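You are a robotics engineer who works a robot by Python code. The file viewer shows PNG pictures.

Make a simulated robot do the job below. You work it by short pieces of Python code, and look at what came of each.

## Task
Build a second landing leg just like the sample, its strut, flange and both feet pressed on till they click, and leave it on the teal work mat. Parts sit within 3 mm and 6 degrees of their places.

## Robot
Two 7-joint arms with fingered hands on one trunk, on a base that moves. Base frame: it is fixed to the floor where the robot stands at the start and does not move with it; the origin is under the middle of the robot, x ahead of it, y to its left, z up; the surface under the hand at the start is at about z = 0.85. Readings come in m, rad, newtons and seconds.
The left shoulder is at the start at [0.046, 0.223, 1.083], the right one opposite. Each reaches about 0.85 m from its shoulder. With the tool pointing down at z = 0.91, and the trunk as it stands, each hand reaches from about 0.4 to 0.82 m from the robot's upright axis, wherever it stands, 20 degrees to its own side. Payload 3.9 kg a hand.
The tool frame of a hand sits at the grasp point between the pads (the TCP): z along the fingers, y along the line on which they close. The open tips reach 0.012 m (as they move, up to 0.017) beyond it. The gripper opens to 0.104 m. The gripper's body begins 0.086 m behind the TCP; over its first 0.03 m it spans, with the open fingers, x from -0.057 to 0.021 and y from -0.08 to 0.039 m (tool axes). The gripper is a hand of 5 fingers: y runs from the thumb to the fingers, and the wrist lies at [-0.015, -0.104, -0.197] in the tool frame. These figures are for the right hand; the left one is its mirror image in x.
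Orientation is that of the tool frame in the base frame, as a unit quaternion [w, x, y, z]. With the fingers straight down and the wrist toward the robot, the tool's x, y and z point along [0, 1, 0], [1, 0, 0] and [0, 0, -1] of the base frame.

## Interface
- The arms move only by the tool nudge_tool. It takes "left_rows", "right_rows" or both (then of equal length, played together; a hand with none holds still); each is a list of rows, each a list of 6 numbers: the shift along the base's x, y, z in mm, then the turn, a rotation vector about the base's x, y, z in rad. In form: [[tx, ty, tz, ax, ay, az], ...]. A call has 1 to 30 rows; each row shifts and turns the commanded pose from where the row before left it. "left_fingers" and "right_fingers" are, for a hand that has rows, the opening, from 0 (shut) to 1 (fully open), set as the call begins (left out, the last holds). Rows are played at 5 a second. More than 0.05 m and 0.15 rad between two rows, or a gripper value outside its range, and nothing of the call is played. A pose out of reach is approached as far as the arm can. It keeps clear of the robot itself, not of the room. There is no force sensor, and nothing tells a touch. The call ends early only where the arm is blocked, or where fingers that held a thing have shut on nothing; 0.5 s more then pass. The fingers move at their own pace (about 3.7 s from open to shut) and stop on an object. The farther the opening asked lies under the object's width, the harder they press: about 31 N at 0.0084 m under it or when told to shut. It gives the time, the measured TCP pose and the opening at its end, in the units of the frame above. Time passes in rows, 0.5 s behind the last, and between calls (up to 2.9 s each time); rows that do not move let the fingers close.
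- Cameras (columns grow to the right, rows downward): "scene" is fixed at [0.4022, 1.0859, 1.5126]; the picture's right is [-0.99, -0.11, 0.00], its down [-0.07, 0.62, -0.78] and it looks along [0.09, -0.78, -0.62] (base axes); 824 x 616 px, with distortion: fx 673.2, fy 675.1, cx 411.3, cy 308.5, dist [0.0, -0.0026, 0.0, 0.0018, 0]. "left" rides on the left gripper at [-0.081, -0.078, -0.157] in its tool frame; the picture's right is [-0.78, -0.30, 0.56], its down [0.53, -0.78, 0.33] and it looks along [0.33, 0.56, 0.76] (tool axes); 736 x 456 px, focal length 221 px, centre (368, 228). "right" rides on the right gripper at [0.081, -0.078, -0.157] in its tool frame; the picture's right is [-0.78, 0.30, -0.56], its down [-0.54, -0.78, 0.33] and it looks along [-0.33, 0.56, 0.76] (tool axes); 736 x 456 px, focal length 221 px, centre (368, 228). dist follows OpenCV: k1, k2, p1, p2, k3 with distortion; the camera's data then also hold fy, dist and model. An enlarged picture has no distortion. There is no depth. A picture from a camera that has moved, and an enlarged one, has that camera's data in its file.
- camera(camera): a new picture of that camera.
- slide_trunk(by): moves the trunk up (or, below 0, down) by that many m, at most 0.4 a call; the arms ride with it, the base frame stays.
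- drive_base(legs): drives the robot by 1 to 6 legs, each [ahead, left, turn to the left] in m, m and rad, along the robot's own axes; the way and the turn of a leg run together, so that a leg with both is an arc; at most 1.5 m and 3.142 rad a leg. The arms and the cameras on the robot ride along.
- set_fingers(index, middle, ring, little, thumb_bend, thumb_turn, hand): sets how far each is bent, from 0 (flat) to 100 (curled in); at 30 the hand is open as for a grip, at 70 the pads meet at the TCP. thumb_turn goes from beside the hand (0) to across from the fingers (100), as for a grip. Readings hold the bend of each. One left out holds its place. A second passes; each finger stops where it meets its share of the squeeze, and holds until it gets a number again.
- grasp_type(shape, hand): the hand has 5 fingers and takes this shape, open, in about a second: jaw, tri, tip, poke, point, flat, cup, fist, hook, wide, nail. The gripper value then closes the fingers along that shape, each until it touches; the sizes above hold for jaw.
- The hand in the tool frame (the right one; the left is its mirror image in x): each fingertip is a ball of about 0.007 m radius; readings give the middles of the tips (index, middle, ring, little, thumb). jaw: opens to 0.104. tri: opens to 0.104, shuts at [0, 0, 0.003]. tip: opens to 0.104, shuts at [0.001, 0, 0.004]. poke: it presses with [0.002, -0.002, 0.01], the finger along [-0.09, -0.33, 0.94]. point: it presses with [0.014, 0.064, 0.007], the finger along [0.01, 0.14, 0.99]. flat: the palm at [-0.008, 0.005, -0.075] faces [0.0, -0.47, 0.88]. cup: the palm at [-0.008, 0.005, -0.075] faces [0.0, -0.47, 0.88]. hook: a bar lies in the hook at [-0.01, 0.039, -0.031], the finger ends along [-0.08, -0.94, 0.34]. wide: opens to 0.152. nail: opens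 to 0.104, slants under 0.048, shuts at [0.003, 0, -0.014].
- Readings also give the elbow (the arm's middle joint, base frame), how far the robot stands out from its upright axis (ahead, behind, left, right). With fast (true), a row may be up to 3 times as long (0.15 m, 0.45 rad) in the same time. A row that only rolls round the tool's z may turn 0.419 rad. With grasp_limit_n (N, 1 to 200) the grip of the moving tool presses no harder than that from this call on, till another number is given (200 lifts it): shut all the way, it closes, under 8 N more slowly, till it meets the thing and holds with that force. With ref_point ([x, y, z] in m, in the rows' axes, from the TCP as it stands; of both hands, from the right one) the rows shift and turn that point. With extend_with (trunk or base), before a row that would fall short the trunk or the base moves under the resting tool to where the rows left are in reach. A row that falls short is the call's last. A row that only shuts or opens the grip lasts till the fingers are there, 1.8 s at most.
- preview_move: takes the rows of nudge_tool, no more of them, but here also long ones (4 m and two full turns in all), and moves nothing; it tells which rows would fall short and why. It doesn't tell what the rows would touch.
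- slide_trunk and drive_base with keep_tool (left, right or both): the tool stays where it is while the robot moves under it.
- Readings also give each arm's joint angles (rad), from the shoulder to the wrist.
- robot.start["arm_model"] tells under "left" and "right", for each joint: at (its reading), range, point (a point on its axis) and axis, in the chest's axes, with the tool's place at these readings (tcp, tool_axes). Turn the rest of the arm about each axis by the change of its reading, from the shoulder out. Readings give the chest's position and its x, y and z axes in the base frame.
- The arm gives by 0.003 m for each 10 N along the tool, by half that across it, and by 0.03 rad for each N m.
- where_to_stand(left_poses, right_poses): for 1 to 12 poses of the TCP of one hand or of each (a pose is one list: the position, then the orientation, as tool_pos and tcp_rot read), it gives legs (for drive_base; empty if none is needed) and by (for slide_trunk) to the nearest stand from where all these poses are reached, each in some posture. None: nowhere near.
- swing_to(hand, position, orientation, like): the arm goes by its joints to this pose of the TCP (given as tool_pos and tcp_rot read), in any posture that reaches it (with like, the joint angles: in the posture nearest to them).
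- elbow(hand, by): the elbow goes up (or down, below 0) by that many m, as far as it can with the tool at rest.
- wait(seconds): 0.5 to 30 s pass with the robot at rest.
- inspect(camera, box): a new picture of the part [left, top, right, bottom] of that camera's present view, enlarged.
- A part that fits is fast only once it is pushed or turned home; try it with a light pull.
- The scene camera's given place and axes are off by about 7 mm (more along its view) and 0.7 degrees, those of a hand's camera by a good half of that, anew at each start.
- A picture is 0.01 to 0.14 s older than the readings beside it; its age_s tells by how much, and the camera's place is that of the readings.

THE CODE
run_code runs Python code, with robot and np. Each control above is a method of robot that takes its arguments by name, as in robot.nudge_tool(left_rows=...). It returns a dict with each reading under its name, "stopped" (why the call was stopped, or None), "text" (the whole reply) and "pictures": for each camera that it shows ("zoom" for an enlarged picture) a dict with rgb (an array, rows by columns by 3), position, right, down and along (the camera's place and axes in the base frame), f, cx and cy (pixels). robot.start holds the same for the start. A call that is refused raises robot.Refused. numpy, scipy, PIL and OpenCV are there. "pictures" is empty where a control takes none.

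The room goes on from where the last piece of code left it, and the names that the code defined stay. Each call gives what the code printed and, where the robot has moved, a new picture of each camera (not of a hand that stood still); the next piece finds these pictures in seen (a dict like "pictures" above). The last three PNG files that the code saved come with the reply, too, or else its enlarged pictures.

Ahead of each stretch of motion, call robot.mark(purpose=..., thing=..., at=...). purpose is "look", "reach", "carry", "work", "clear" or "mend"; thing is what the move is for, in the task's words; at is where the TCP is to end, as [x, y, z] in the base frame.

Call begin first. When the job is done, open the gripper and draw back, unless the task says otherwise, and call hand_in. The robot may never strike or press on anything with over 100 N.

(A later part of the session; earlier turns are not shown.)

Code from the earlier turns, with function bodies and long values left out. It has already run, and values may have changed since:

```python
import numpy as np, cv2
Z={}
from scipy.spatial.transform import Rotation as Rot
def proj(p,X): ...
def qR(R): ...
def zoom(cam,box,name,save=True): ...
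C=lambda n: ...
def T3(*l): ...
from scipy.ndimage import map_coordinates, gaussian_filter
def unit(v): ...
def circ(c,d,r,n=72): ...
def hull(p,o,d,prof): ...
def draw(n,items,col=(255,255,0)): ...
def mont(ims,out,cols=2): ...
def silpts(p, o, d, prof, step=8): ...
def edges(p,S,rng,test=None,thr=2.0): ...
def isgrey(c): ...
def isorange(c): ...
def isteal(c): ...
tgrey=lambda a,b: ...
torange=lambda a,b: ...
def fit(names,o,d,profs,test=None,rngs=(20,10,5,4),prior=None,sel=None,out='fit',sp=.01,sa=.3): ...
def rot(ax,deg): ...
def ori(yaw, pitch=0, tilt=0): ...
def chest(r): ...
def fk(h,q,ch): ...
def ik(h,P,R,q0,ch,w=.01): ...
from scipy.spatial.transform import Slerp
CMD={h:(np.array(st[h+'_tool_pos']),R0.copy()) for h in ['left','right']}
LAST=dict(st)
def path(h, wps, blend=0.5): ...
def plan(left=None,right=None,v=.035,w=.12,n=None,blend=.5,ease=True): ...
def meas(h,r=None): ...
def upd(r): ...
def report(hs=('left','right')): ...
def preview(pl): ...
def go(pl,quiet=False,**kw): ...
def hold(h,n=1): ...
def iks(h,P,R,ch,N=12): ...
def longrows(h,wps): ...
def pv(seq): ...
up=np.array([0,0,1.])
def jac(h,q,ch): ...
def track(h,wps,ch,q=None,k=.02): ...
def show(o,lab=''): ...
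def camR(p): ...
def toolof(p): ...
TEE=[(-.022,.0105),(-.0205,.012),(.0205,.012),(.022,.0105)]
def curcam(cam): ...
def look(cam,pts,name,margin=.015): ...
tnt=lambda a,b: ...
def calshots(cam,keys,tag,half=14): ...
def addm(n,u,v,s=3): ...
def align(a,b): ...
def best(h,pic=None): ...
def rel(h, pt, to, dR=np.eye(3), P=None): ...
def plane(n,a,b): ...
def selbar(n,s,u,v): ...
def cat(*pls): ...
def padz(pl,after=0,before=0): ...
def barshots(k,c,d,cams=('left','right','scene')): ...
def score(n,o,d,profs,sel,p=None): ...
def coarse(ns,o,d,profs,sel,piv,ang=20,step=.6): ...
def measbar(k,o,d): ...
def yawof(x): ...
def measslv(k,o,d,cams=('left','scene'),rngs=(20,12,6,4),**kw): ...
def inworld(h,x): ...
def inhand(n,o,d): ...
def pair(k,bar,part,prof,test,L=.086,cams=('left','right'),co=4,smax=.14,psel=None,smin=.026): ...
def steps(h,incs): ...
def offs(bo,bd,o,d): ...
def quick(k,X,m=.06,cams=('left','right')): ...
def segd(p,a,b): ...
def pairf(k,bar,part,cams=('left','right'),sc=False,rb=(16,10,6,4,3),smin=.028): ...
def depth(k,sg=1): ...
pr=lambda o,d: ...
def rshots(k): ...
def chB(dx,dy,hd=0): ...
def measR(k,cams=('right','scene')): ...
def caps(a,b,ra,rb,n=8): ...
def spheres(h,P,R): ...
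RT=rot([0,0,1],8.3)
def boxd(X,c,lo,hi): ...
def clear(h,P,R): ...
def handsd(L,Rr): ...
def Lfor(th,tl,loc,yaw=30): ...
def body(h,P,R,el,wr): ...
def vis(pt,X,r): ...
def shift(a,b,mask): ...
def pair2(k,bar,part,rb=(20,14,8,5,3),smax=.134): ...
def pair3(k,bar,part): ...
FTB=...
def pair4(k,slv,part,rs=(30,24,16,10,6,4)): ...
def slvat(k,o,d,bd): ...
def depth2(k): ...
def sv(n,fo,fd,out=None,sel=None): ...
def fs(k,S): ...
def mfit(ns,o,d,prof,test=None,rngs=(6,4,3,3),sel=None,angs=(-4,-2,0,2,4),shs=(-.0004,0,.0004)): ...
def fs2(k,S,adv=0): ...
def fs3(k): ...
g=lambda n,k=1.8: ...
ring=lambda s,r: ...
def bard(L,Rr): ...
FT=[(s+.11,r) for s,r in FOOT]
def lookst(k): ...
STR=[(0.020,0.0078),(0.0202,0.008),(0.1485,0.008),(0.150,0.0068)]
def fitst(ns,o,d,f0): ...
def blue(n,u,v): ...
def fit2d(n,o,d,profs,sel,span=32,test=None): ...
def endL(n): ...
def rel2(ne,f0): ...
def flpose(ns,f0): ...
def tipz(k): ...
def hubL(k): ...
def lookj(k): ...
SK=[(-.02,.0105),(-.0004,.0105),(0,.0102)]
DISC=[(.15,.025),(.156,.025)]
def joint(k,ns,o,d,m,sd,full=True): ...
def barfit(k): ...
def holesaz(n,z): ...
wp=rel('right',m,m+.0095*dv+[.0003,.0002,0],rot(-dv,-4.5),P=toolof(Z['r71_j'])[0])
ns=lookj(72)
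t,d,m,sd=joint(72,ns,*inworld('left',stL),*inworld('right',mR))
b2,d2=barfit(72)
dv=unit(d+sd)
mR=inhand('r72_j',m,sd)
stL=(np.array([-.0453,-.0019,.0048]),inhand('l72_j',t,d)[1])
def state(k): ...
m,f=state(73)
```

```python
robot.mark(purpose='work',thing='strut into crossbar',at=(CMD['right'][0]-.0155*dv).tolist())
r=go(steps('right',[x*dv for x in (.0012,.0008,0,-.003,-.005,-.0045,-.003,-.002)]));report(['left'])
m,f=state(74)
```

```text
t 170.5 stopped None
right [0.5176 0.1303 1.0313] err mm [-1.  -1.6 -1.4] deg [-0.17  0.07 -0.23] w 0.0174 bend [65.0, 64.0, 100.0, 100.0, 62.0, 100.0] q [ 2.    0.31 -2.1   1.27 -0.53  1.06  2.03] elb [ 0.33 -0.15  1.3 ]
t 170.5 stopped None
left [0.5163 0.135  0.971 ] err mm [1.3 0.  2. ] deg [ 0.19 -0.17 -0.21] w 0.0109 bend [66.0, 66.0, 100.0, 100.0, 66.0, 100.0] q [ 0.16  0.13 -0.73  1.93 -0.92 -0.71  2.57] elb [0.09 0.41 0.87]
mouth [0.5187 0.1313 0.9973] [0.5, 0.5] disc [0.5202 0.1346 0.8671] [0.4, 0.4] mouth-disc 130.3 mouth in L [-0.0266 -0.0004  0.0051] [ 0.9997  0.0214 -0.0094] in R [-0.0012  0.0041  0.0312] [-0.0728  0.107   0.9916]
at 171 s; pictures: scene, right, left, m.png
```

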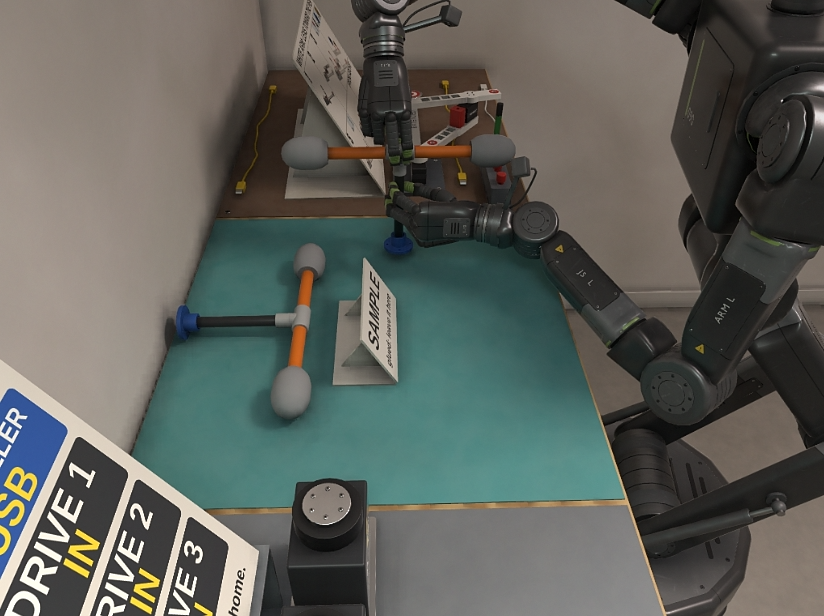

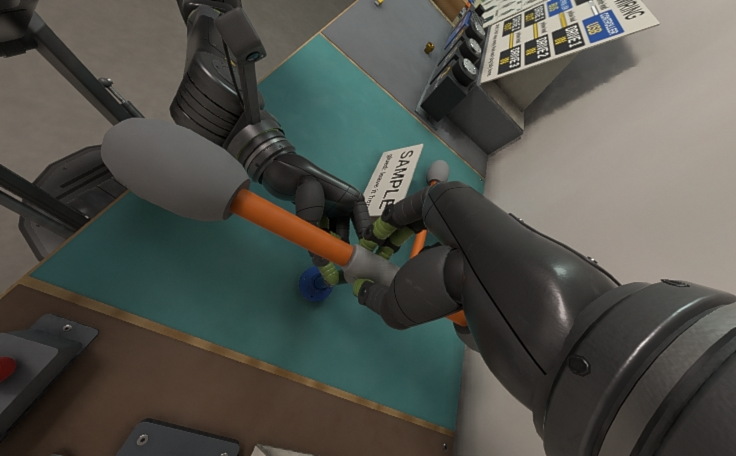

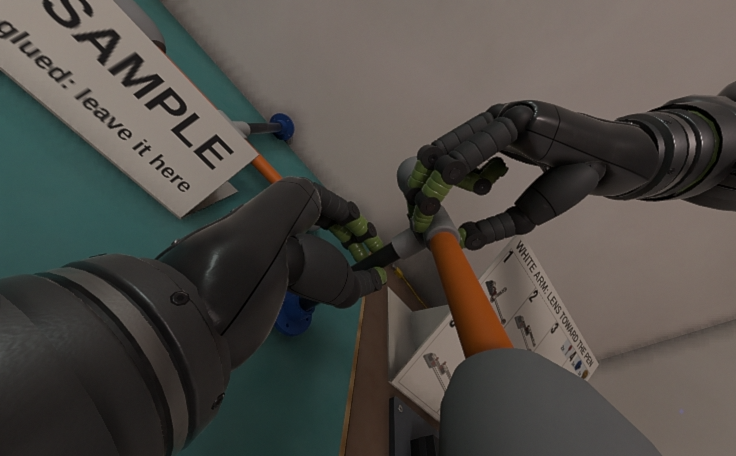

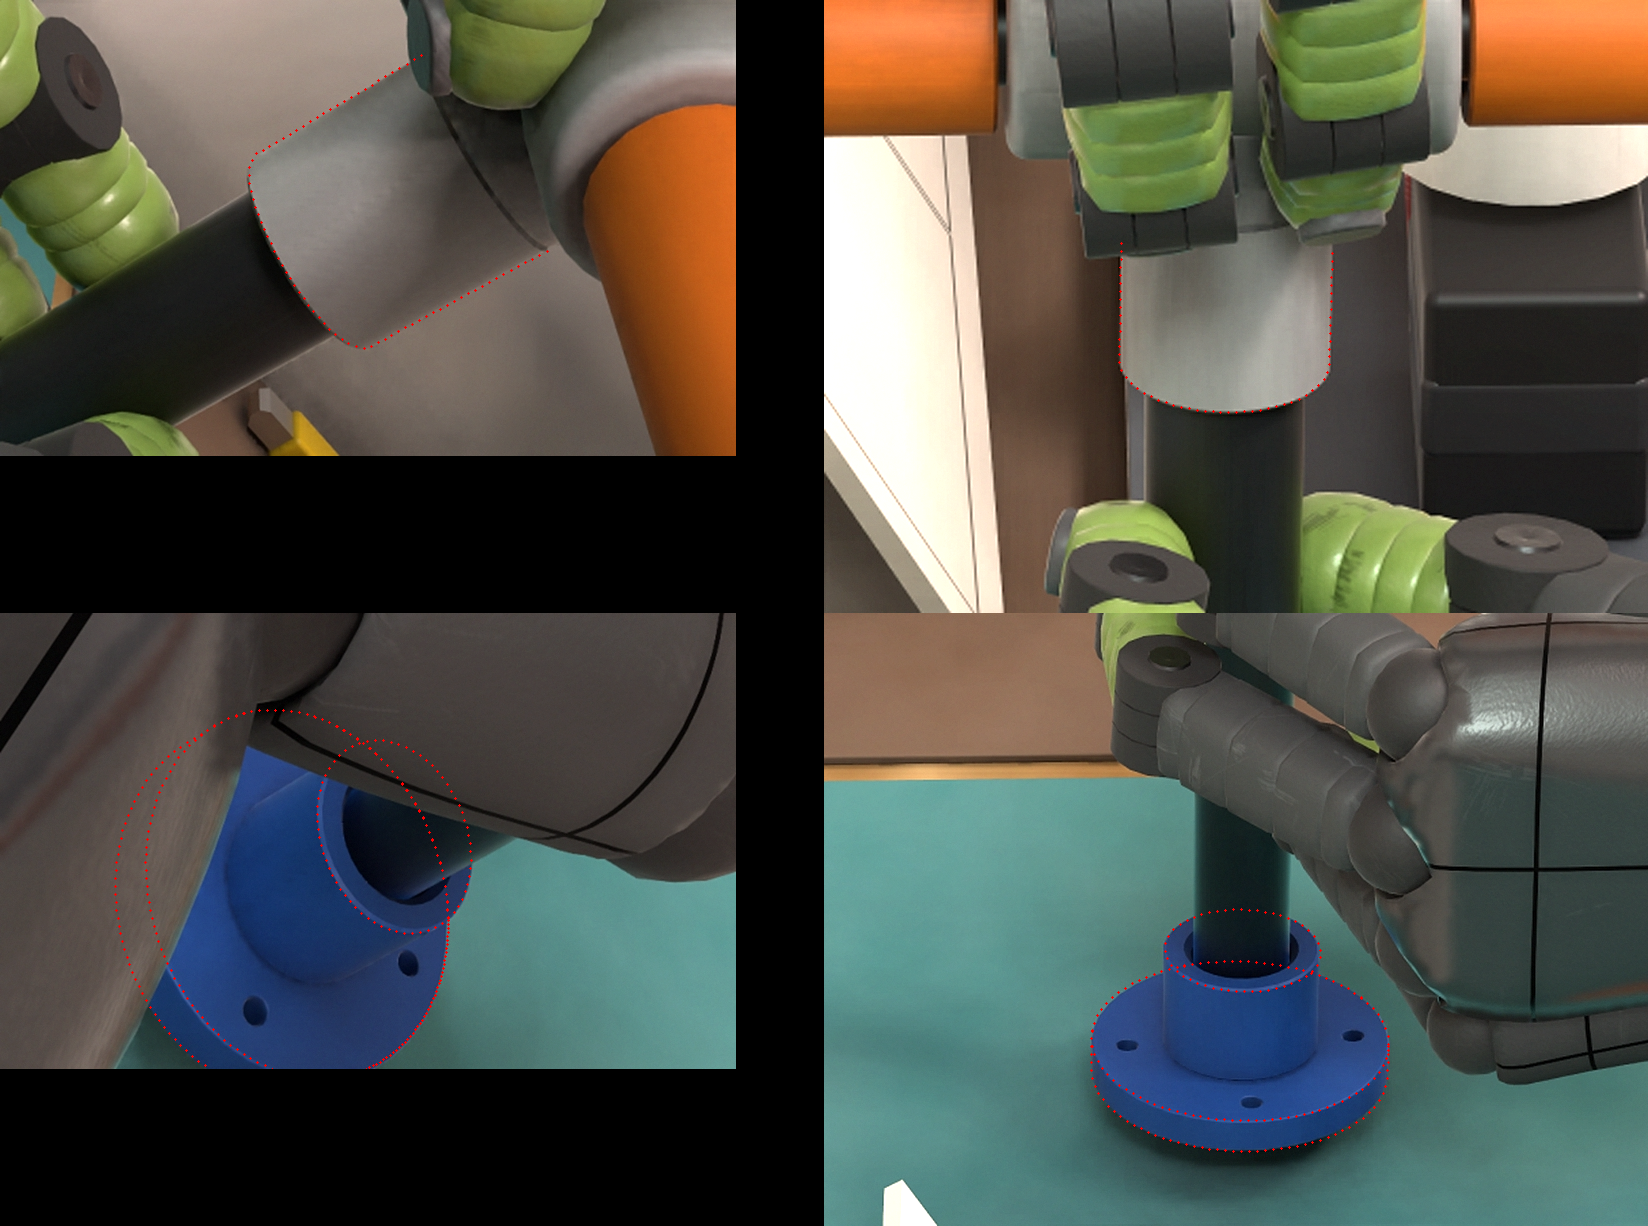

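```python
b2,d2=barfit(74);PLm,RLm=toolof(Z['l74_j']);dS=unit(f-m);cW=unit(d2-(d2@dS)*dS)
LEG=(RLm.T@(m-.036*dS-PLm)+[.001,0,0],RLm.T@np.c_[cW,dS,np.cross(cW,dS)]);print(LEG)
ex,ey=RT[:,0],RT[:,1];cor0=np.array([.291,-.017,.85])
TF=cor0+.22*ex+.058*ey+[0,0,.025];RFin=np.c_[ex,ey,up]
def Lfor(T,Rl): R=Rl@LEG[1].T;return (T-R@LEG[0],R)
def legitems(T,Rl): return [(T,Rl[:,0],FT),(T,Rl[:,0],FTB),(T,Rl[:,0],TEE),(T,Rl[:,0],[(-.11,.009),(.11,.009)]),(T+.016*Rl[:,1],Rl[:,1],STR),(T+.016*Rl[:,1],Rl[:,1],DISC)]
zoom('scene',[270,170,610,424],'s74_m',False);im=draw('s74_m',legitems(TF-[0,0,.0],RFin))
for X in (cor0,cor0+.577*ex,cor0+.3*ex,cor0+.3*ey): q=proj(C('s74_m'),X)[0];cv2.circle(im,(int(q[0]),int(q[1])),4,(255,0,0),-1)
for s_ in (-.181,.181): q=proj(C('s74_m'),TF+s_*ex-[0,0,.025])[0];cv2.circle(im,(int(q[0]),int(q[1])),3,(255,0,255),-1)
q=proj(C('s74_m'),TF+.172*ey-[0,0,.025])[0];cv2.circle(im,(int(q[0]),int(q[1])),3,(255,0,255),-1)
zoom('right',[0,100,520,423],'r74_m',False)
mont([np.clip(im*1.4,0,255).astype(np.uint8),np.clip(draw('r74_m',legitems(TF,RFin))*1.5,0,255).astype(np.uint8)],'m')
P,R=CMD['left'];PE,RE=Lfor(TF+[0,0,.016],RFin);print(PE,np.degrees(Rot.from_matrix(RE@ori(8.3,32.6).T).as_rotvec()))
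sl=Slerp([0,1],Rot.from_matrix([R,RE]));Lw=[]
for u,z in ((.25,.975),(.5,.963),(.75,.935),(.93,.905)):
    X=P+(PE-P)*u;X[2]=z;Lw.append((X,sl(u).as_matrix()))
Lw.append((PE,RE));plL=plan(left=Lw,v=.02,w=.085)
for Pq,Rq in zip(plL['left']['P'],plL['left']['R']):
    T,Rl=Pq+Rq@LEG[0],Rq@LEG[1];rim=circ(T+.172*Rl[:,1],Rl[:,1],.025);X,rr=spheres('left',Pq,Rq)
    print(Pq.round(3),'flange low %.0f'%((rim[:,2].min()-.85)*1000),'w max %.0f'%(((rim-cor0)@ey).max()*1000),'feet',[round((T[2]+s*Rl[2,0]-.875)*1000) for s in(-.14,.14)],'hand low %.0f'%(((X[:,2]-rr).min()-.85)*1000),clear('left',Pq,Rq)['sign'])
RREST=(np.array([.44,-.13,1.15]),ori(-262))
PR,RR=CMD['right']
print(pv([(None,(PR+[0,0,.06],RR)),(None,RREST)]+[(w,None) for w in Lw]+[((PE-[0,0,.018],RE),None),((PE+[-.03,.02,.08],RE),None)]))
show(track('left',Lw+[(PE-[0,0,.018],RE)],chest(LAST)))
```

```text
fit [0.5196 0.1297 1.0322] [0.9828 0.1841 0.0144] n [119, 179] med 0.41
bar az 10.61 (array([ 0.0002, -0.0006, -0.0034]), array([-0.9964,  0.0378, -0.0762]))
(array([-0.0616, -0.0012,  0.0054]), array([[-0.0127,  0.9997, -0.0196],
       [ 0.8371,  0.0214,  0.5467],
       [ 0.5469, -0.0094, -0.8371]]))
[0.4887 0.1328 0.895 ] [-1.0278 -0.7079  0.7353]
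[0.515 0.135 0.969] flange low 8 w max 141 feet [154, 157] hand low 49 56
[0.514 0.135 0.97 ] flange low 8 w max 145 feet [154, 158] hand low 53 57
[0.513 0.135 0.971] flange low 8 w max 152 feet [154, 158] hand low 61 61
[0.512 0.135 0.972] flange low 8 w max 161 feet [154, 159] hand low 71 63
[0.51  0.135 0.973] flange low 9 w max 170 feet [154, 158] hand low 81 64
[0.509 0.135 0.973] flange low 10 w max 178 feet [152, 156] hand low 90 66
[0.508 0.134 0.972] flange low 10 w max 186 feet [149, 153] hand low 98 68
[0.506 0.134 0.971] flange low 11 w max 194 feet [144, 149] hand low 101 71
[0.505 0.134 0.968] flange low 12 w max 200 feet [139, 143] hand low 100 75
[0.503 0.134 0.965] flange low 13 w max 207 feet [132, 136] hand low 95 78
[0.502 0.134 0.961] flange low 13 w max 212 feet [124, 129] hand low 90 81
[0.5   0.134 0.956] flange low 14 w max 217 feet [115, 120] hand low 85 84
[0.499 0.134 0.951] flange low 14 w max 222 feet [106, 110] hand low 78 87
[0.498 0.134 0.945] flange low 15 w max 225 feet [95, 99] hand low 71 88
[0.496 0.133 0.938] flange low 15 w max 228 feet [84, 87] hand low 64 89
[0.495 0.133 0.93 ] flange low 15 w max 230 feet [72, 74] hand low 56 90
[0.493 0.133 0.922] flange low 15 w max 231 feet [58, 60] hand low 47 92
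[0.492 0.133 0.913] flange low 15 w max 232 feet [45, 46] hand low 38 94
[0.49  0.133 0.904] flange low 15 w max 231 feet [31, 32] hand low 29 97
[0.489 0.133 0.898] flange low 15 w max 231 feet [21, 21] hand low 23 99
[0.489 0.133 0.895] flange low 16 w max 230 feet [16, 16] hand low 20 100
every row is in reach
 [ 0.22  0.13 -0.75  2.05 -0.69 -0.94  2.  ] err 0 elb [0.12 0.41 0.87] wr [0.3 0.2 1. ] m 0.47
 [ 0.32  0.13 -0.83  2.07 -0.63 -1.19  1.63] err 0 elb [0.15 0.41 0.88] wr [0.29 0.19 1.03] m 0.44
 [ 0.38  0.09 -0.92  2.01 -0.67 -1.38  1.33] err 0 elb [0.17 0.39 0.89] wr [0.29 0.16 1.03] m 0.49
 [ 0.4   0.05 -0.99  1.91 -0.74 -1.46  1.14] err 0 elb [0.17 0.38 0.89] wr [0.29 0.13 1.01] m 0.45
 [ 0.4   0.02 -1.    1.87 -0.77 -1.48  1.07] err 0 elb [0.17 0.37 0.89] wr [0.29 0.12 1.  ] m 0.43
 [ 0.37  0.03 -1.    1.83 -0.8  -1.44  1.1 ] err 0 elb [0.16 0.37 0.88] wr [0.29 0.12 0.98] m 0.43
at 171 s; pictures: scene, fitb.png, m.png
```

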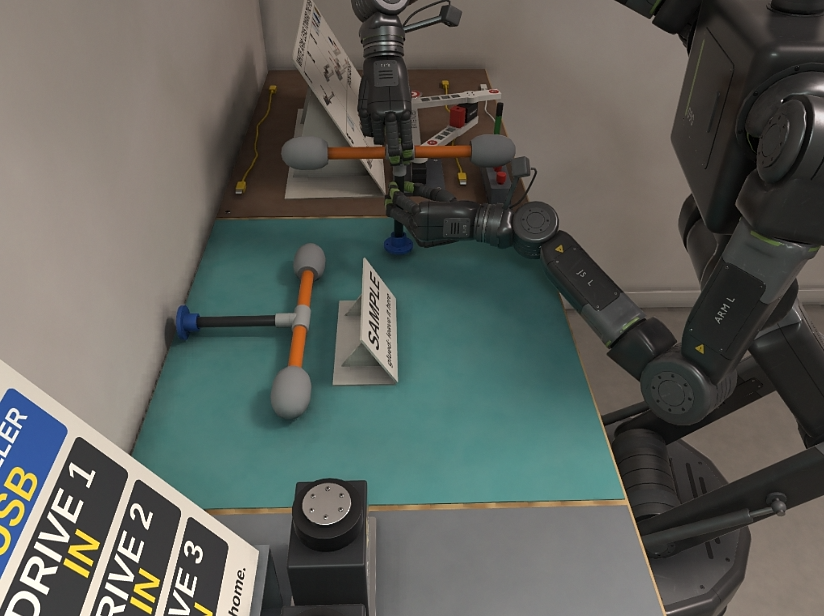

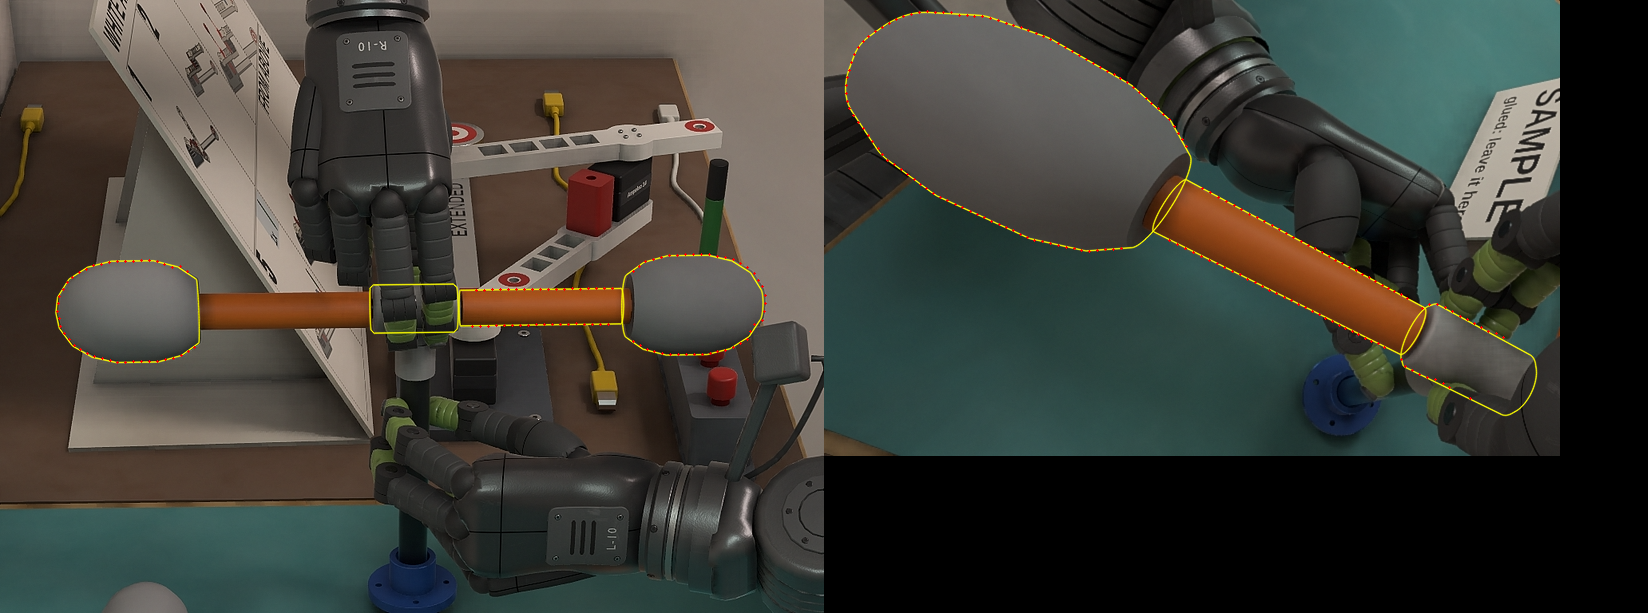

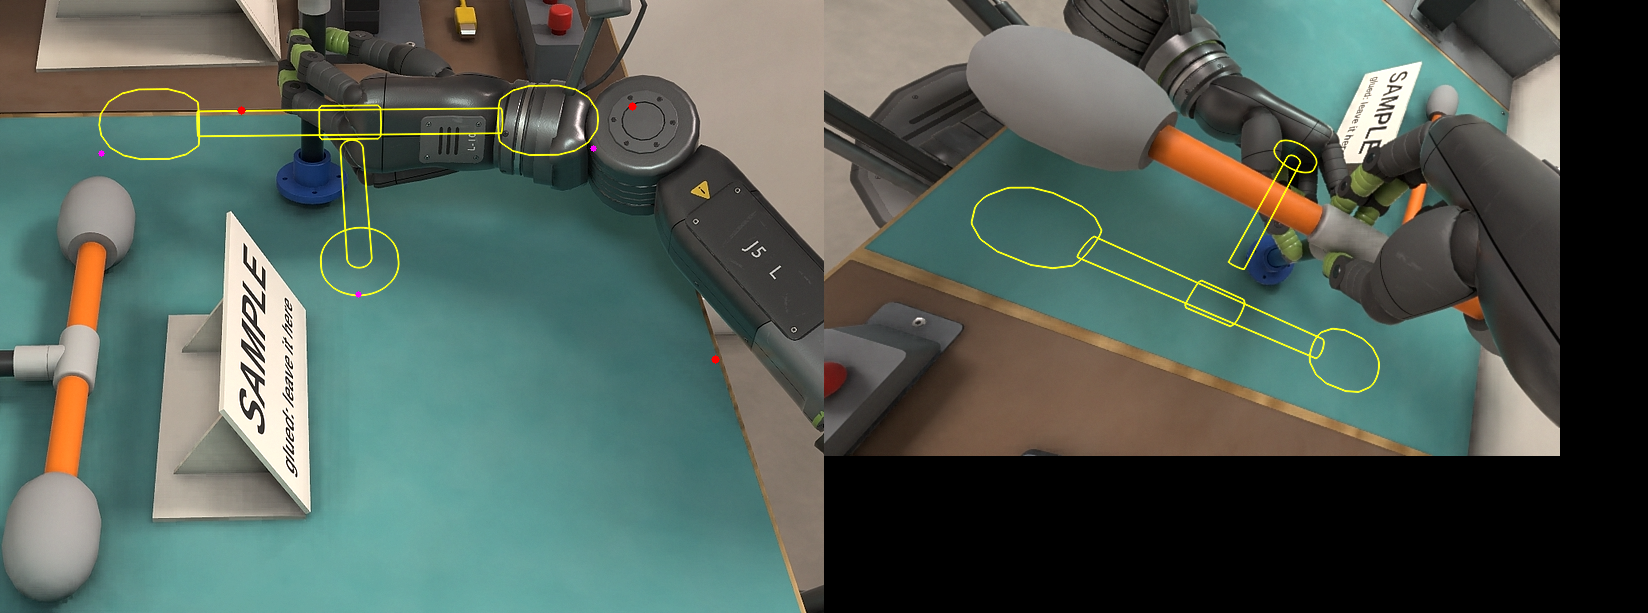

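```python
ch=chest(LAST);q=np.array(LAST['left_joint angles']);P_,R_,J_,Pp=jac('left',q,ch);S,E_,W_=np.array(Pp[1]),np.array(Pp[3]),np.array(Pp[5]);print(np.round(Pp,3),LAST['left_elbow'])
la,lb=np.linalg.norm(E_-S),np.linalg.norm(W_-E_);print(la,lb,R_.T@(W_-P_))
def tabd(X): u=(X-cor0)@ex;h=X[...,2]-.85;return np.hypot(np.minimum(u,0),np.maximum(h,0))
def worst(Pq,Rq,dz):
    W=Pq+Rq@(R_.T@(W_-P_));S2=S+[0,0,dz];D=np.linalg.norm(W-S2);a=(W-S2)/D;x=(la**2-lb**2+D*D)/(2*D);Ec=circ(S2+a*x,a,np.sqrt(la*la-x*x));k=tabd(Ec).argmin();return round(float(tabd(Ec)[k]*1000))
for dz in (0,.04,.06,.08): print(dz,[worst(*w,dz) for w in [CMD['left']]+Lw+[(PE-[0,0,.018],RE)]])
print(LAST['text'][:1500])
zoom('scene',[600,310,760,440],'elb')
```

```text
[[0.04  0.309 1.188]
 [0.04  0.378 1.189]
 [0.053 0.391 1.092]
 [0.098 0.408 0.867]
 [0.169 0.341 0.883]
 [0.304 0.204 0.956]
 [0.358 0.195 0.956]] [0.0933, 0.4108, 0.8667]
0.3282080723011498 0.30302536931690366 [ 0.015  -0.1043 -0.1972]
0 [70, 68, 64, 61, 61, 61, 61]
0.04 [105, 104, 101, 97, 96, 96, 96]
0.06 [123, 122, 119, 115, 114, 114, 114]
0.08 [140, 140, 137, 133, 132, 132, 132]
t: 170.5
left_tool_pos: [0.5163, 0.135, 0.971]
left_tcp_rot: [0.651, 0.279, 0.65, -0.276]
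left_gripper_width: 0.0109
left_shape: tri
left_bend: [66.0, 66.0, 100.0, 100.0, 66.0, 100.0]
left_fingertips: [[-0.0092, 0.0112, 0.0035], [0.0074, 0.0122, 0.0028], [0.0248, -0.0042, -0.0655], [0.0364, -0.0061, -0.0707], [-0.0005, -0.0139, 0.0028]]
left_joint angles: [0.161, 0.129, -0.728, 1.929, -0.922, -0.712, 2.566]
left_elbow: [0.0933, 0.4108, 0.8667]
right_tool_pos: [0.5176, 0.1303, 1.0313]
right_tcp_rot: [-0.024, -0.072, 0.996, -0.044]
right_gripper_width: 0.0174
right_shape: tri
right_bend: [65.0, 64.0, 100.0, 100.0, 62.0, 100.0]
right_fingertips: [[0.0083, 0.0154, 0.0029], [-0.0089, 0.0148, 0.0028], [-0.0252, -0.004, -0.065], [-0.0378, -0.0059, -0.0696], [-0.001, -0.0158, 0.0031]]
right_joint angles: [1.995, 0.312, -2.105, 1.272, -0.534, 1.065, 2.03]
right_elbow: [0.3342, -0.1484, 1.2997]
right joints allow a turn about the tool's z of: [0.873, -1.047]
trunk travel left (down, up): [-0.304, 0.088]
robot x, y, heading: [0.0211, 0.1548, -0.004]
stands out: [0.591, 0.365, 0.322, 0.388]
chest position: [0.0003, 0.1571, 1.1887]
chest axes: [[0.9995, -0.0026, -0.0306], [0.0027, 1.0, 0.0003], [0.0306, -0.0004, 0.9995]]
at 171 s; pictures: elb.png
```

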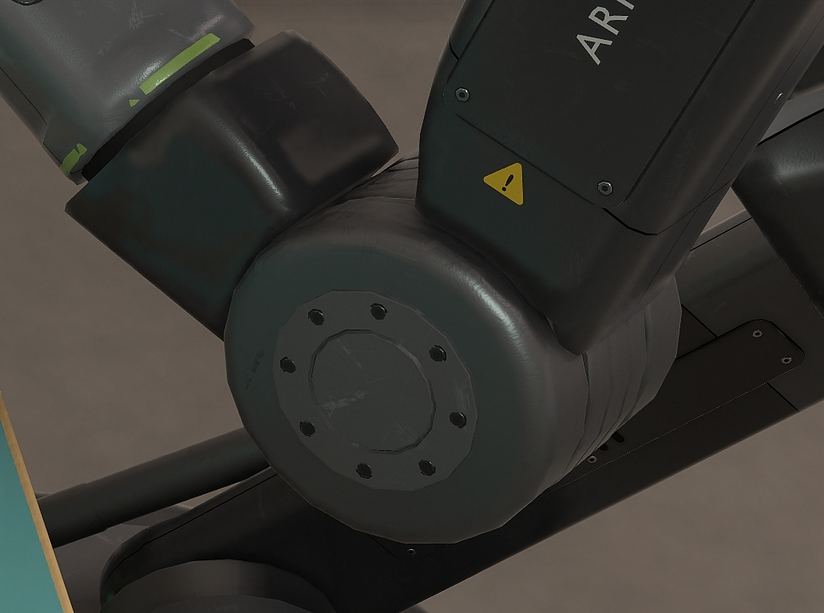

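```python
robot.mark(purpose='clear',thing='crossbar',at=(meas('right')[0]+[0,0,.052]).tolist())
r=go(steps('right',[x*dv for x in (.003,.002,0,0,0)]),right_fingers=.5);report(['left'])
ok=not r['stopped'] and LAST['left_gripper_width']>.009 and LAST['right_gripper_width']>.04
print(ok)
if ok:
    b0={h:meas(h) for h in('left','right')}
    r=upd(robot.slide_trunk(by=.055,keep_tool='left'));print(r['stopped'],[((meas(h)[0]-b0[h][0])*1000).round(1) for h in b0])
    CMD['right']=meas('right');report()
```

```text
Traceback (most recent call last):
  File "code137", line 1, in <module>
    robot.mark(purpose='clear',thing='crossbar',at=(meas('right')[0]+[0,0,.052]).tolist())
                                                    ~~~~^^^^^^^^^
  File "code16", line 38, in meas
    r=r or LAST;return np.array(r[h+'_tool_pos']),Rq(r[h+'_tcp_rot'])
                                                  ~~^^^^^^^^^^^^^^^^^
TypeError: 'numpy.ndarray' object is not callable
at 171 s; pictures: none, as the robot has not moved
```

```python
Rq=lambda q:Rot.from_quat([q[1],q[2],q[3],q[0]]).as_matrix()
report()
assert np.abs(meas('left')[1]-CMD['left'][1]).max()<.02 and abs(np.linalg.norm(dv)-1)<1e-6 and dv[2]<-.99
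robot.mark(purpose='clear',thing='crossbar',at=(meas('right')[0]+[0,0,.052]).tolist())
r=go(steps('right',[x*dv for x in (.003,.002,0,0,0)]),right_fingers=.5);report(['left'])
ok=not r['stopped'] and LAST['left_gripper_width']>.009 and LAST['right_gripper_width']>.04
print(ok)
if ok:
    b0={h:meas(h) for h in('left','right')}
    r=upd(robot.slide_trunk(by=.055,keep_tool='left'));print(r['stopped'],[((meas(h)[0]-b0[h][0])*1000).round(1) for h in b0])
    CMD['right']=meas('right');report()
```

```text
t 170.5 stopped None
left [0.5163 0.135  0.971 ] err mm [1.3 0.  2. ] deg [ 0.19 -0.17 -0.21] w 0.0109 bend [66.0, 66.0, 100.0, 100.0, 66.0, 100.0] q [ 0.16  0.13 -0.73  1.93 -0.92 -0.71  2.57] elb [0.09 0.41 0.87]
right [0.5176 0.1303 1.0313] err mm [-1.  -1.6 -1.4] deg [-0.17  0.07 -0.23] w 0.0174 bend [65.0, 64.0, 100.0, 100.0, 62.0, 100.0] q [ 2.    0.31 -2.1   1.27 -0.53  1.06  2.03] elb [ 0.33 -0.15  1.3 ]
t 172.0 stopped None
right [0.5179 0.1315 1.0275] err mm [-0.8 -0.6 -0.2] deg [ 0.17  0.21 -0.25] w 0.0511 bend [50.0, 51.0, 97.0, 98.0, 50.0, 100.0] q [ 1.99  0.31 -2.1   1.27 -0.54  1.06  2.03] elb [ 0.33 -0.15  1.3 ]
t 172.0 stopped None
left [0.5155 0.1356 0.9671] err mm [ 0.5  0.6 -1.9] deg [ 0.31  0.31 -0.13] w 0.0115 bend [66.0, 68.0, 100.0, 100.0, 66.0, 100.0] q [ 0.16  0.13 -0.73  1.92 -0.92 -0.71  2.57] elb [0.09 0.41 0.87]
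True
None [array([ 0.6,  0. , -2.5]), array([-1.1, -1.4, 53.9])]
t 173.9 stopped None
left [0.5161 0.1356 0.9646] err mm [ 1.1  0.6 -4.4] deg [ 0.17  0.19 -0.21] w 0.0118 bend [67.0, 67.0, 100.0, 100.0, 66.0, 100.0] q [ 0.09  0.11 -0.7   1.75 -1.15 -0.59  2.81] elb [0.08 0.4  0.92]
right [0.5168 0.1301 1.0814] err mm [0. 0. 0.] deg [0. 0. 0.] w 0.0513 bend [50.0, 51.0, 95.0, 96.0, 50.0, 100.0] q [ 1.86  0.35 -1.93  1.24 -0.72  1.13  2.11] elb [ 0.34 -0.16  1.33]
at 174 s; pictures: scene, right, left
```

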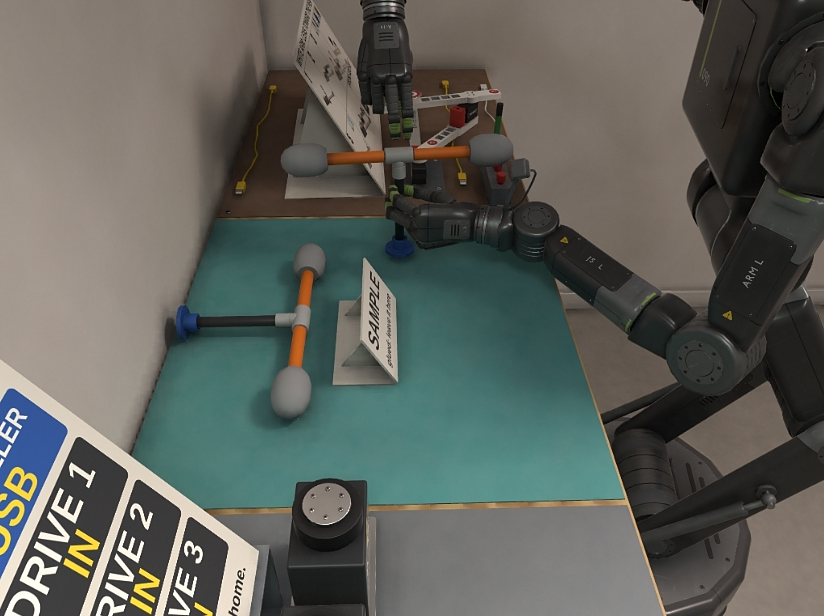

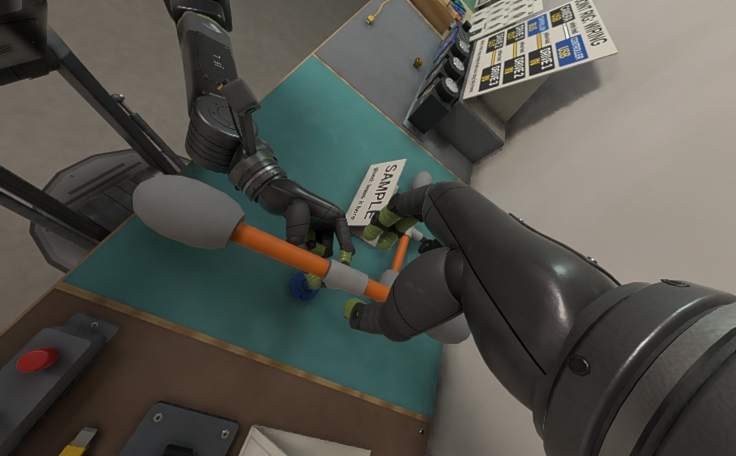

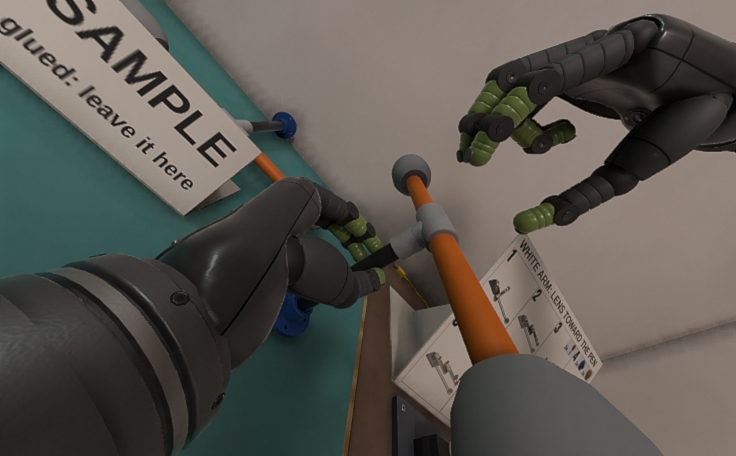

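```python
def legfit(k,cams=('left','scene')):
    global LEG
    Pm,Rm=meas('left');T,Rl=Pm+Rm@LEG[0],Rm@LEG[1];c,s_=Rl[:,0],Rl[:,1]
    nb=['%s%s_b'%(x[0],k) for x in cams];ne=['%s%s_e'%(x[0],k) for x in cams]
    for x,n1,n2 in zip(cams,nb,ne): look(x,[T-(.12 if x=='left' else .18)*c,T+.18*c],n1,.03);look(x,[T+.14*s_,T+.172*s_],n2,.032)
    SL2=[[(-.11,.0089),(-.024,.0089)],[(.024,.0089),(.11,.0089)]]
    T,c=fit(nb,T,c,[FTB,FT,TEE]+SL2,None,rngs=(24,16,12,8,5,3),sel=lambda n,s,u,v:(.03<abs(s)<.1 or abs(s)>.112 or abs(s)<.0225) and not(n[0]=='l' and s<-.1),out='fitb')
    o=T+.166*s_
    F=[fit2d(n,o,s_,[[(s-.15,r) for s,r in pr] for pr in (DISC,ring(.15,.025),ring(.1325,.013))],lambda n,s,u,v:True,span=50) for n in ne];f,fe=T3(*[a[0] for a in F]);ims=[]
    for n,a in zip(ne,F):
        im=g(n,1.8).copy()
        for q in a[1][::2]: cv2.circle(im,(int(round(q[0])),int(round(q[1]))),1,(255,0,0),-1)
        ims.append(im)
    mont(ims,'m');s_=unit(f-T);print('tee',T,'disc',f,fe,'len %.1f'%(np.linalg.norm(f-T)*1000),'square %.2f'%np.degrees(s_@c));s_=unit(s_-(s_@c)*c)
    Rl=np.c_[c,s_,np.cross(c,s_)];Pm,Rm=toolof(Z[nb[0]]);LEG=(Rm.T@(T-Pm),Rm.T@Rl);print(LEG);return T,Rl
T,Rl=legfit(75)
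TF=cor0+.222*ex+.061*ey+[0,0,.025]
CMD['left']=(meas('left')[0]+[-.001,0,.001],CMD['left'][1])
P,R=CMD['left'];PE,RE=Lfor(TF+[0,0,.018],RFin)
sl=Slerp([0,1],Rot.from_matrix([R,RE]));Lw=[]
for u,z in ((.1,.974),(.25,.978),(.5,.966),(.75,.938),(.93,.908)):
    X=P+(PE-P)*u;X[2]=z;Lw.append((X,sl(u).as_matrix()))
Lw.append((PE,RE));plL=plan(left=Lw,v=.02,w=.085);nL=len(plL['left']['rows'])
PR,RR=CMD['right'];plR=plan(right=[(PR+[-.01,-.035,.04],RR),([.45,-.12,1.17],RR)],v=.028);pl={**plL,**padz(plR,after=nL-len(plR['right']['rows']))}
print([handsd((a,b),(c_,d_)) for a,b,c_,d_ in zip(pl['left']['P'],pl['left']['R'],pl['right']['P'],pl['right']['R'])])
print([round((circ(a+b@(LEG[0]+.172*LEG[1][:,1]),b@LEG[1][:,1],.025)[:,2].min()-.85)*1000) for a,b in zip(pl['left']['P'],pl['left']['R'])])
r=preview(pl)
```

```text
fit [0.52   0.1297 1.027 ] [0.9704 0.2416 0.0001] n [100, 181] med 0.47
tee [0.52   0.1297 1.027 ] disc [0.5178 0.1357 0.8619] [0.4, 0.4] len 165.2 square -0.23
(array([-0.0611, -0.0016,  0.0058]), array([[-0.0015,  0.9994, -0.0332],
       [ 0.8674,  0.0178,  0.4973],
       [ 0.4976, -0.0281, -0.8669]]))
[104, 111, 126, 142, 155, 155, 158, 163, 170, 178, 189, 196, 199, 196, 194, 193, 196, 200, 206, 212, 215]
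[4, 5, 7, 10, 12, 13, 14, 14, 15, 16, 16, 17, 17, 18, 18, 18, 18, 18, 18, 18, 18]
20 rows: every row is in reach
left fingertips at the last pose, as now bent (base frame): [[0.506, 0.13, 0.901], [0.503, 0.147, 0.901], [0.453, 0.157, 0.952], [0.447, 0.168, 0.955], [0.483, 0.135, 0.889]]
right fingertips at the last pose, as now bent (base frame): [[0.437, -0.089, 1.165], [0.454, -0.087, 1.165], [0.479, -0.118, 1.227], [0.49, -0.117, 1.232], [0.456, -0.153, 1.172]]
at 174 s; pictures: scene, fitb.png, m.png
```

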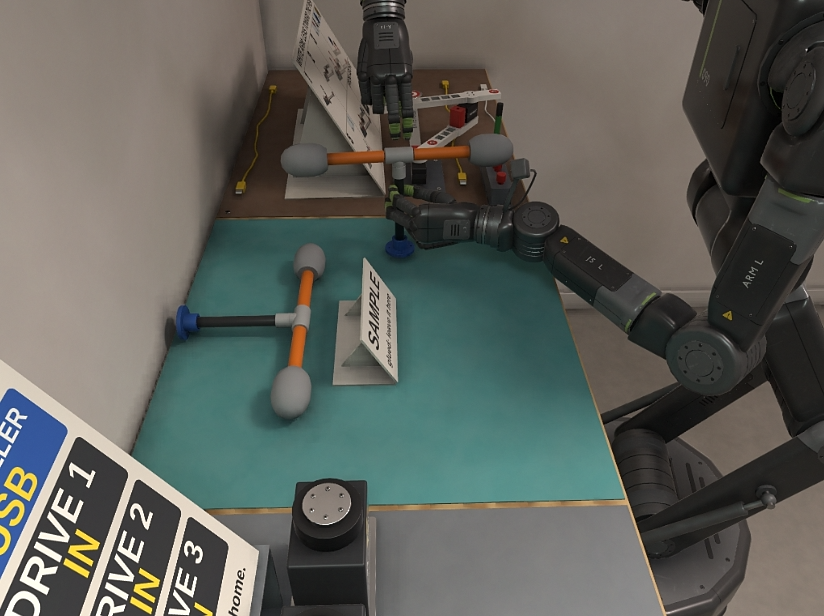

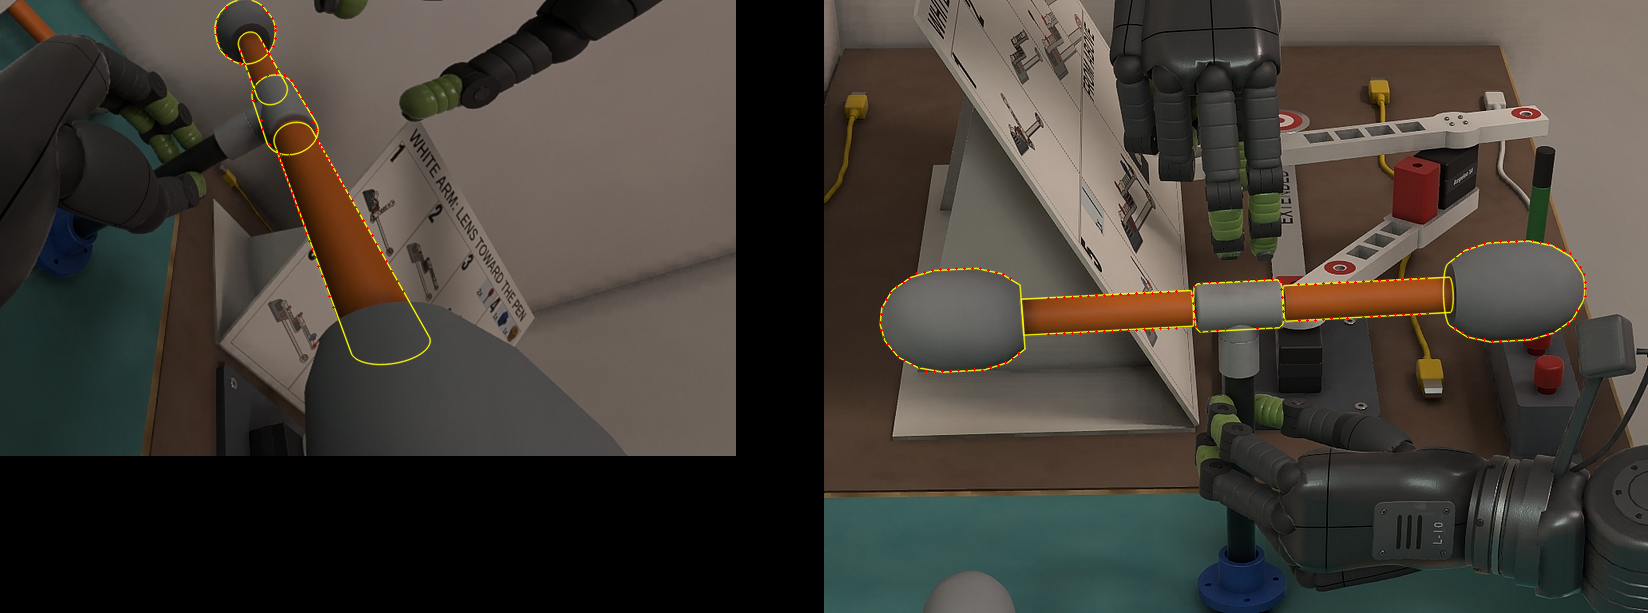

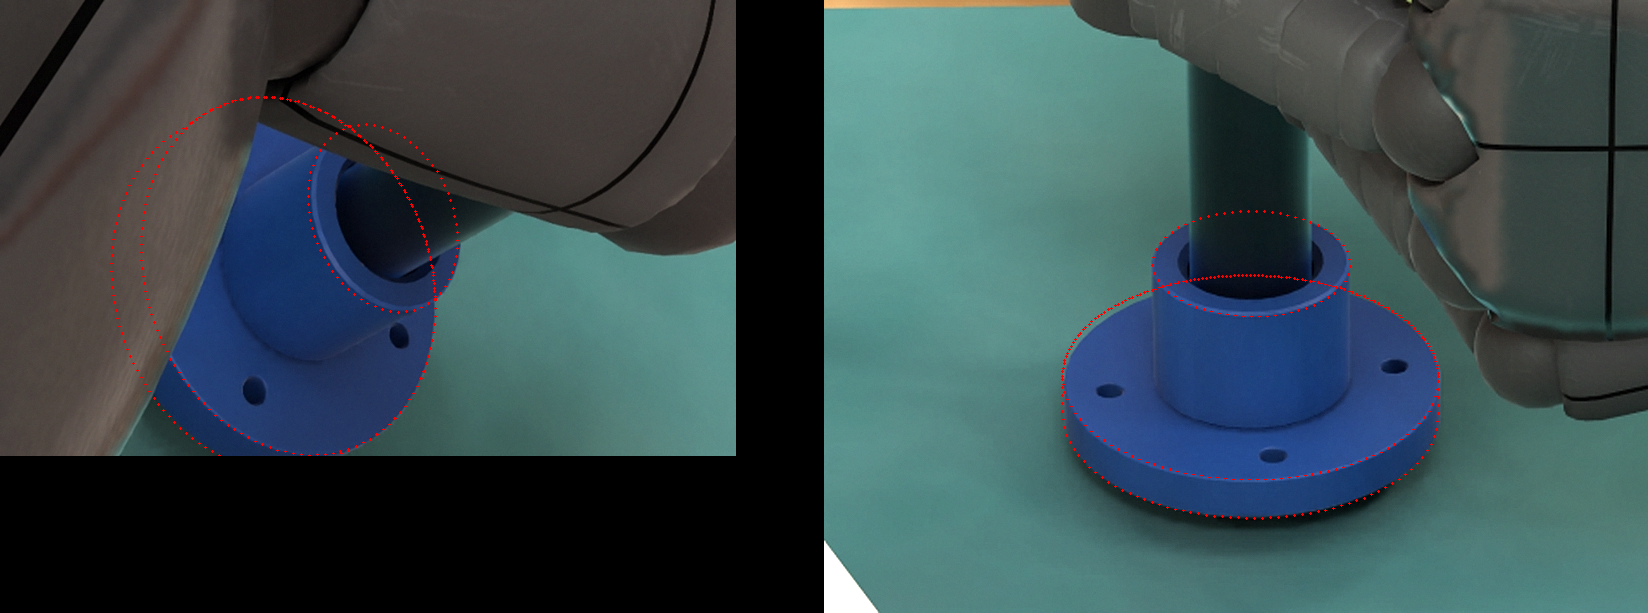

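```python
robot.mark(purpose='carry',thing='landing leg',at=(PE-[0,0,.018]).tolist())
r=go(pl)
T,Rl=legfit(76)
print('feet gaps',[round((T[2]+s*Rl[2,0]-.8745)*1000,1) for s in(-.14,.14)],'flange gap',round((T[2]+.169*Rl[2,1]-.8745)*1000,1),'u,w',(T-cor0)@ex,(T-cor0)@ey,np.degrees(Rot.from_matrix(RFin@Rl.T).as_rotvec()))
```

```text
t 179.0 stopped None
left [0.4929 0.1348 0.8988] err mm [ 1.5 -1.   2. ] deg [-0.1   0.32 -0.03] w 0.0109 bend [66.0, 66.0, 100.0, 100.0, 66.0, 100.0] q [ 0.48  0.12 -1.13  1.76 -0.62 -1.48  1.28] elb [0.19 0.4  0.96]
right [ 0.4505 -0.1188  1.1717] err mm [0.5 1.2 1.7] deg [ 0.12 -0.11  0.  ] w 0.0513 bend [50.0, 51.0, 95.0, 96.0, 50.0, 100.0] q [ 2.09  0.96 -1.92  1.48 -0.74  1.52  1.94] elb [ 0.21 -0.32  1.34]
fit [0.505  0.074  0.8922] [ 0.9846  0.1667 -0.0524] n [96, 153] med 0.37
tee [0.505  0.074  0.8922] disc [0.4769 0.2369 0.8977] [0.5, 0.5] len 165.4 square -0.28
(array([-0.0616, -0.0004,  0.0087]), array([[ 0.0226,  0.9975, -0.0665],
       [ 0.8416,  0.0169,  0.5399],
       [ 0.5397, -0.0682, -0.8391]]))
feet gaps [np.float64(25.0), np.float64(10.3)] flange gap 23.2 u,w 0.22486790379674054 0.05917361081222429 [-1.4005 -3.2612 -1.2587]
at 179 s; pictures: scene, right, left, fitb.png, m.png
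```

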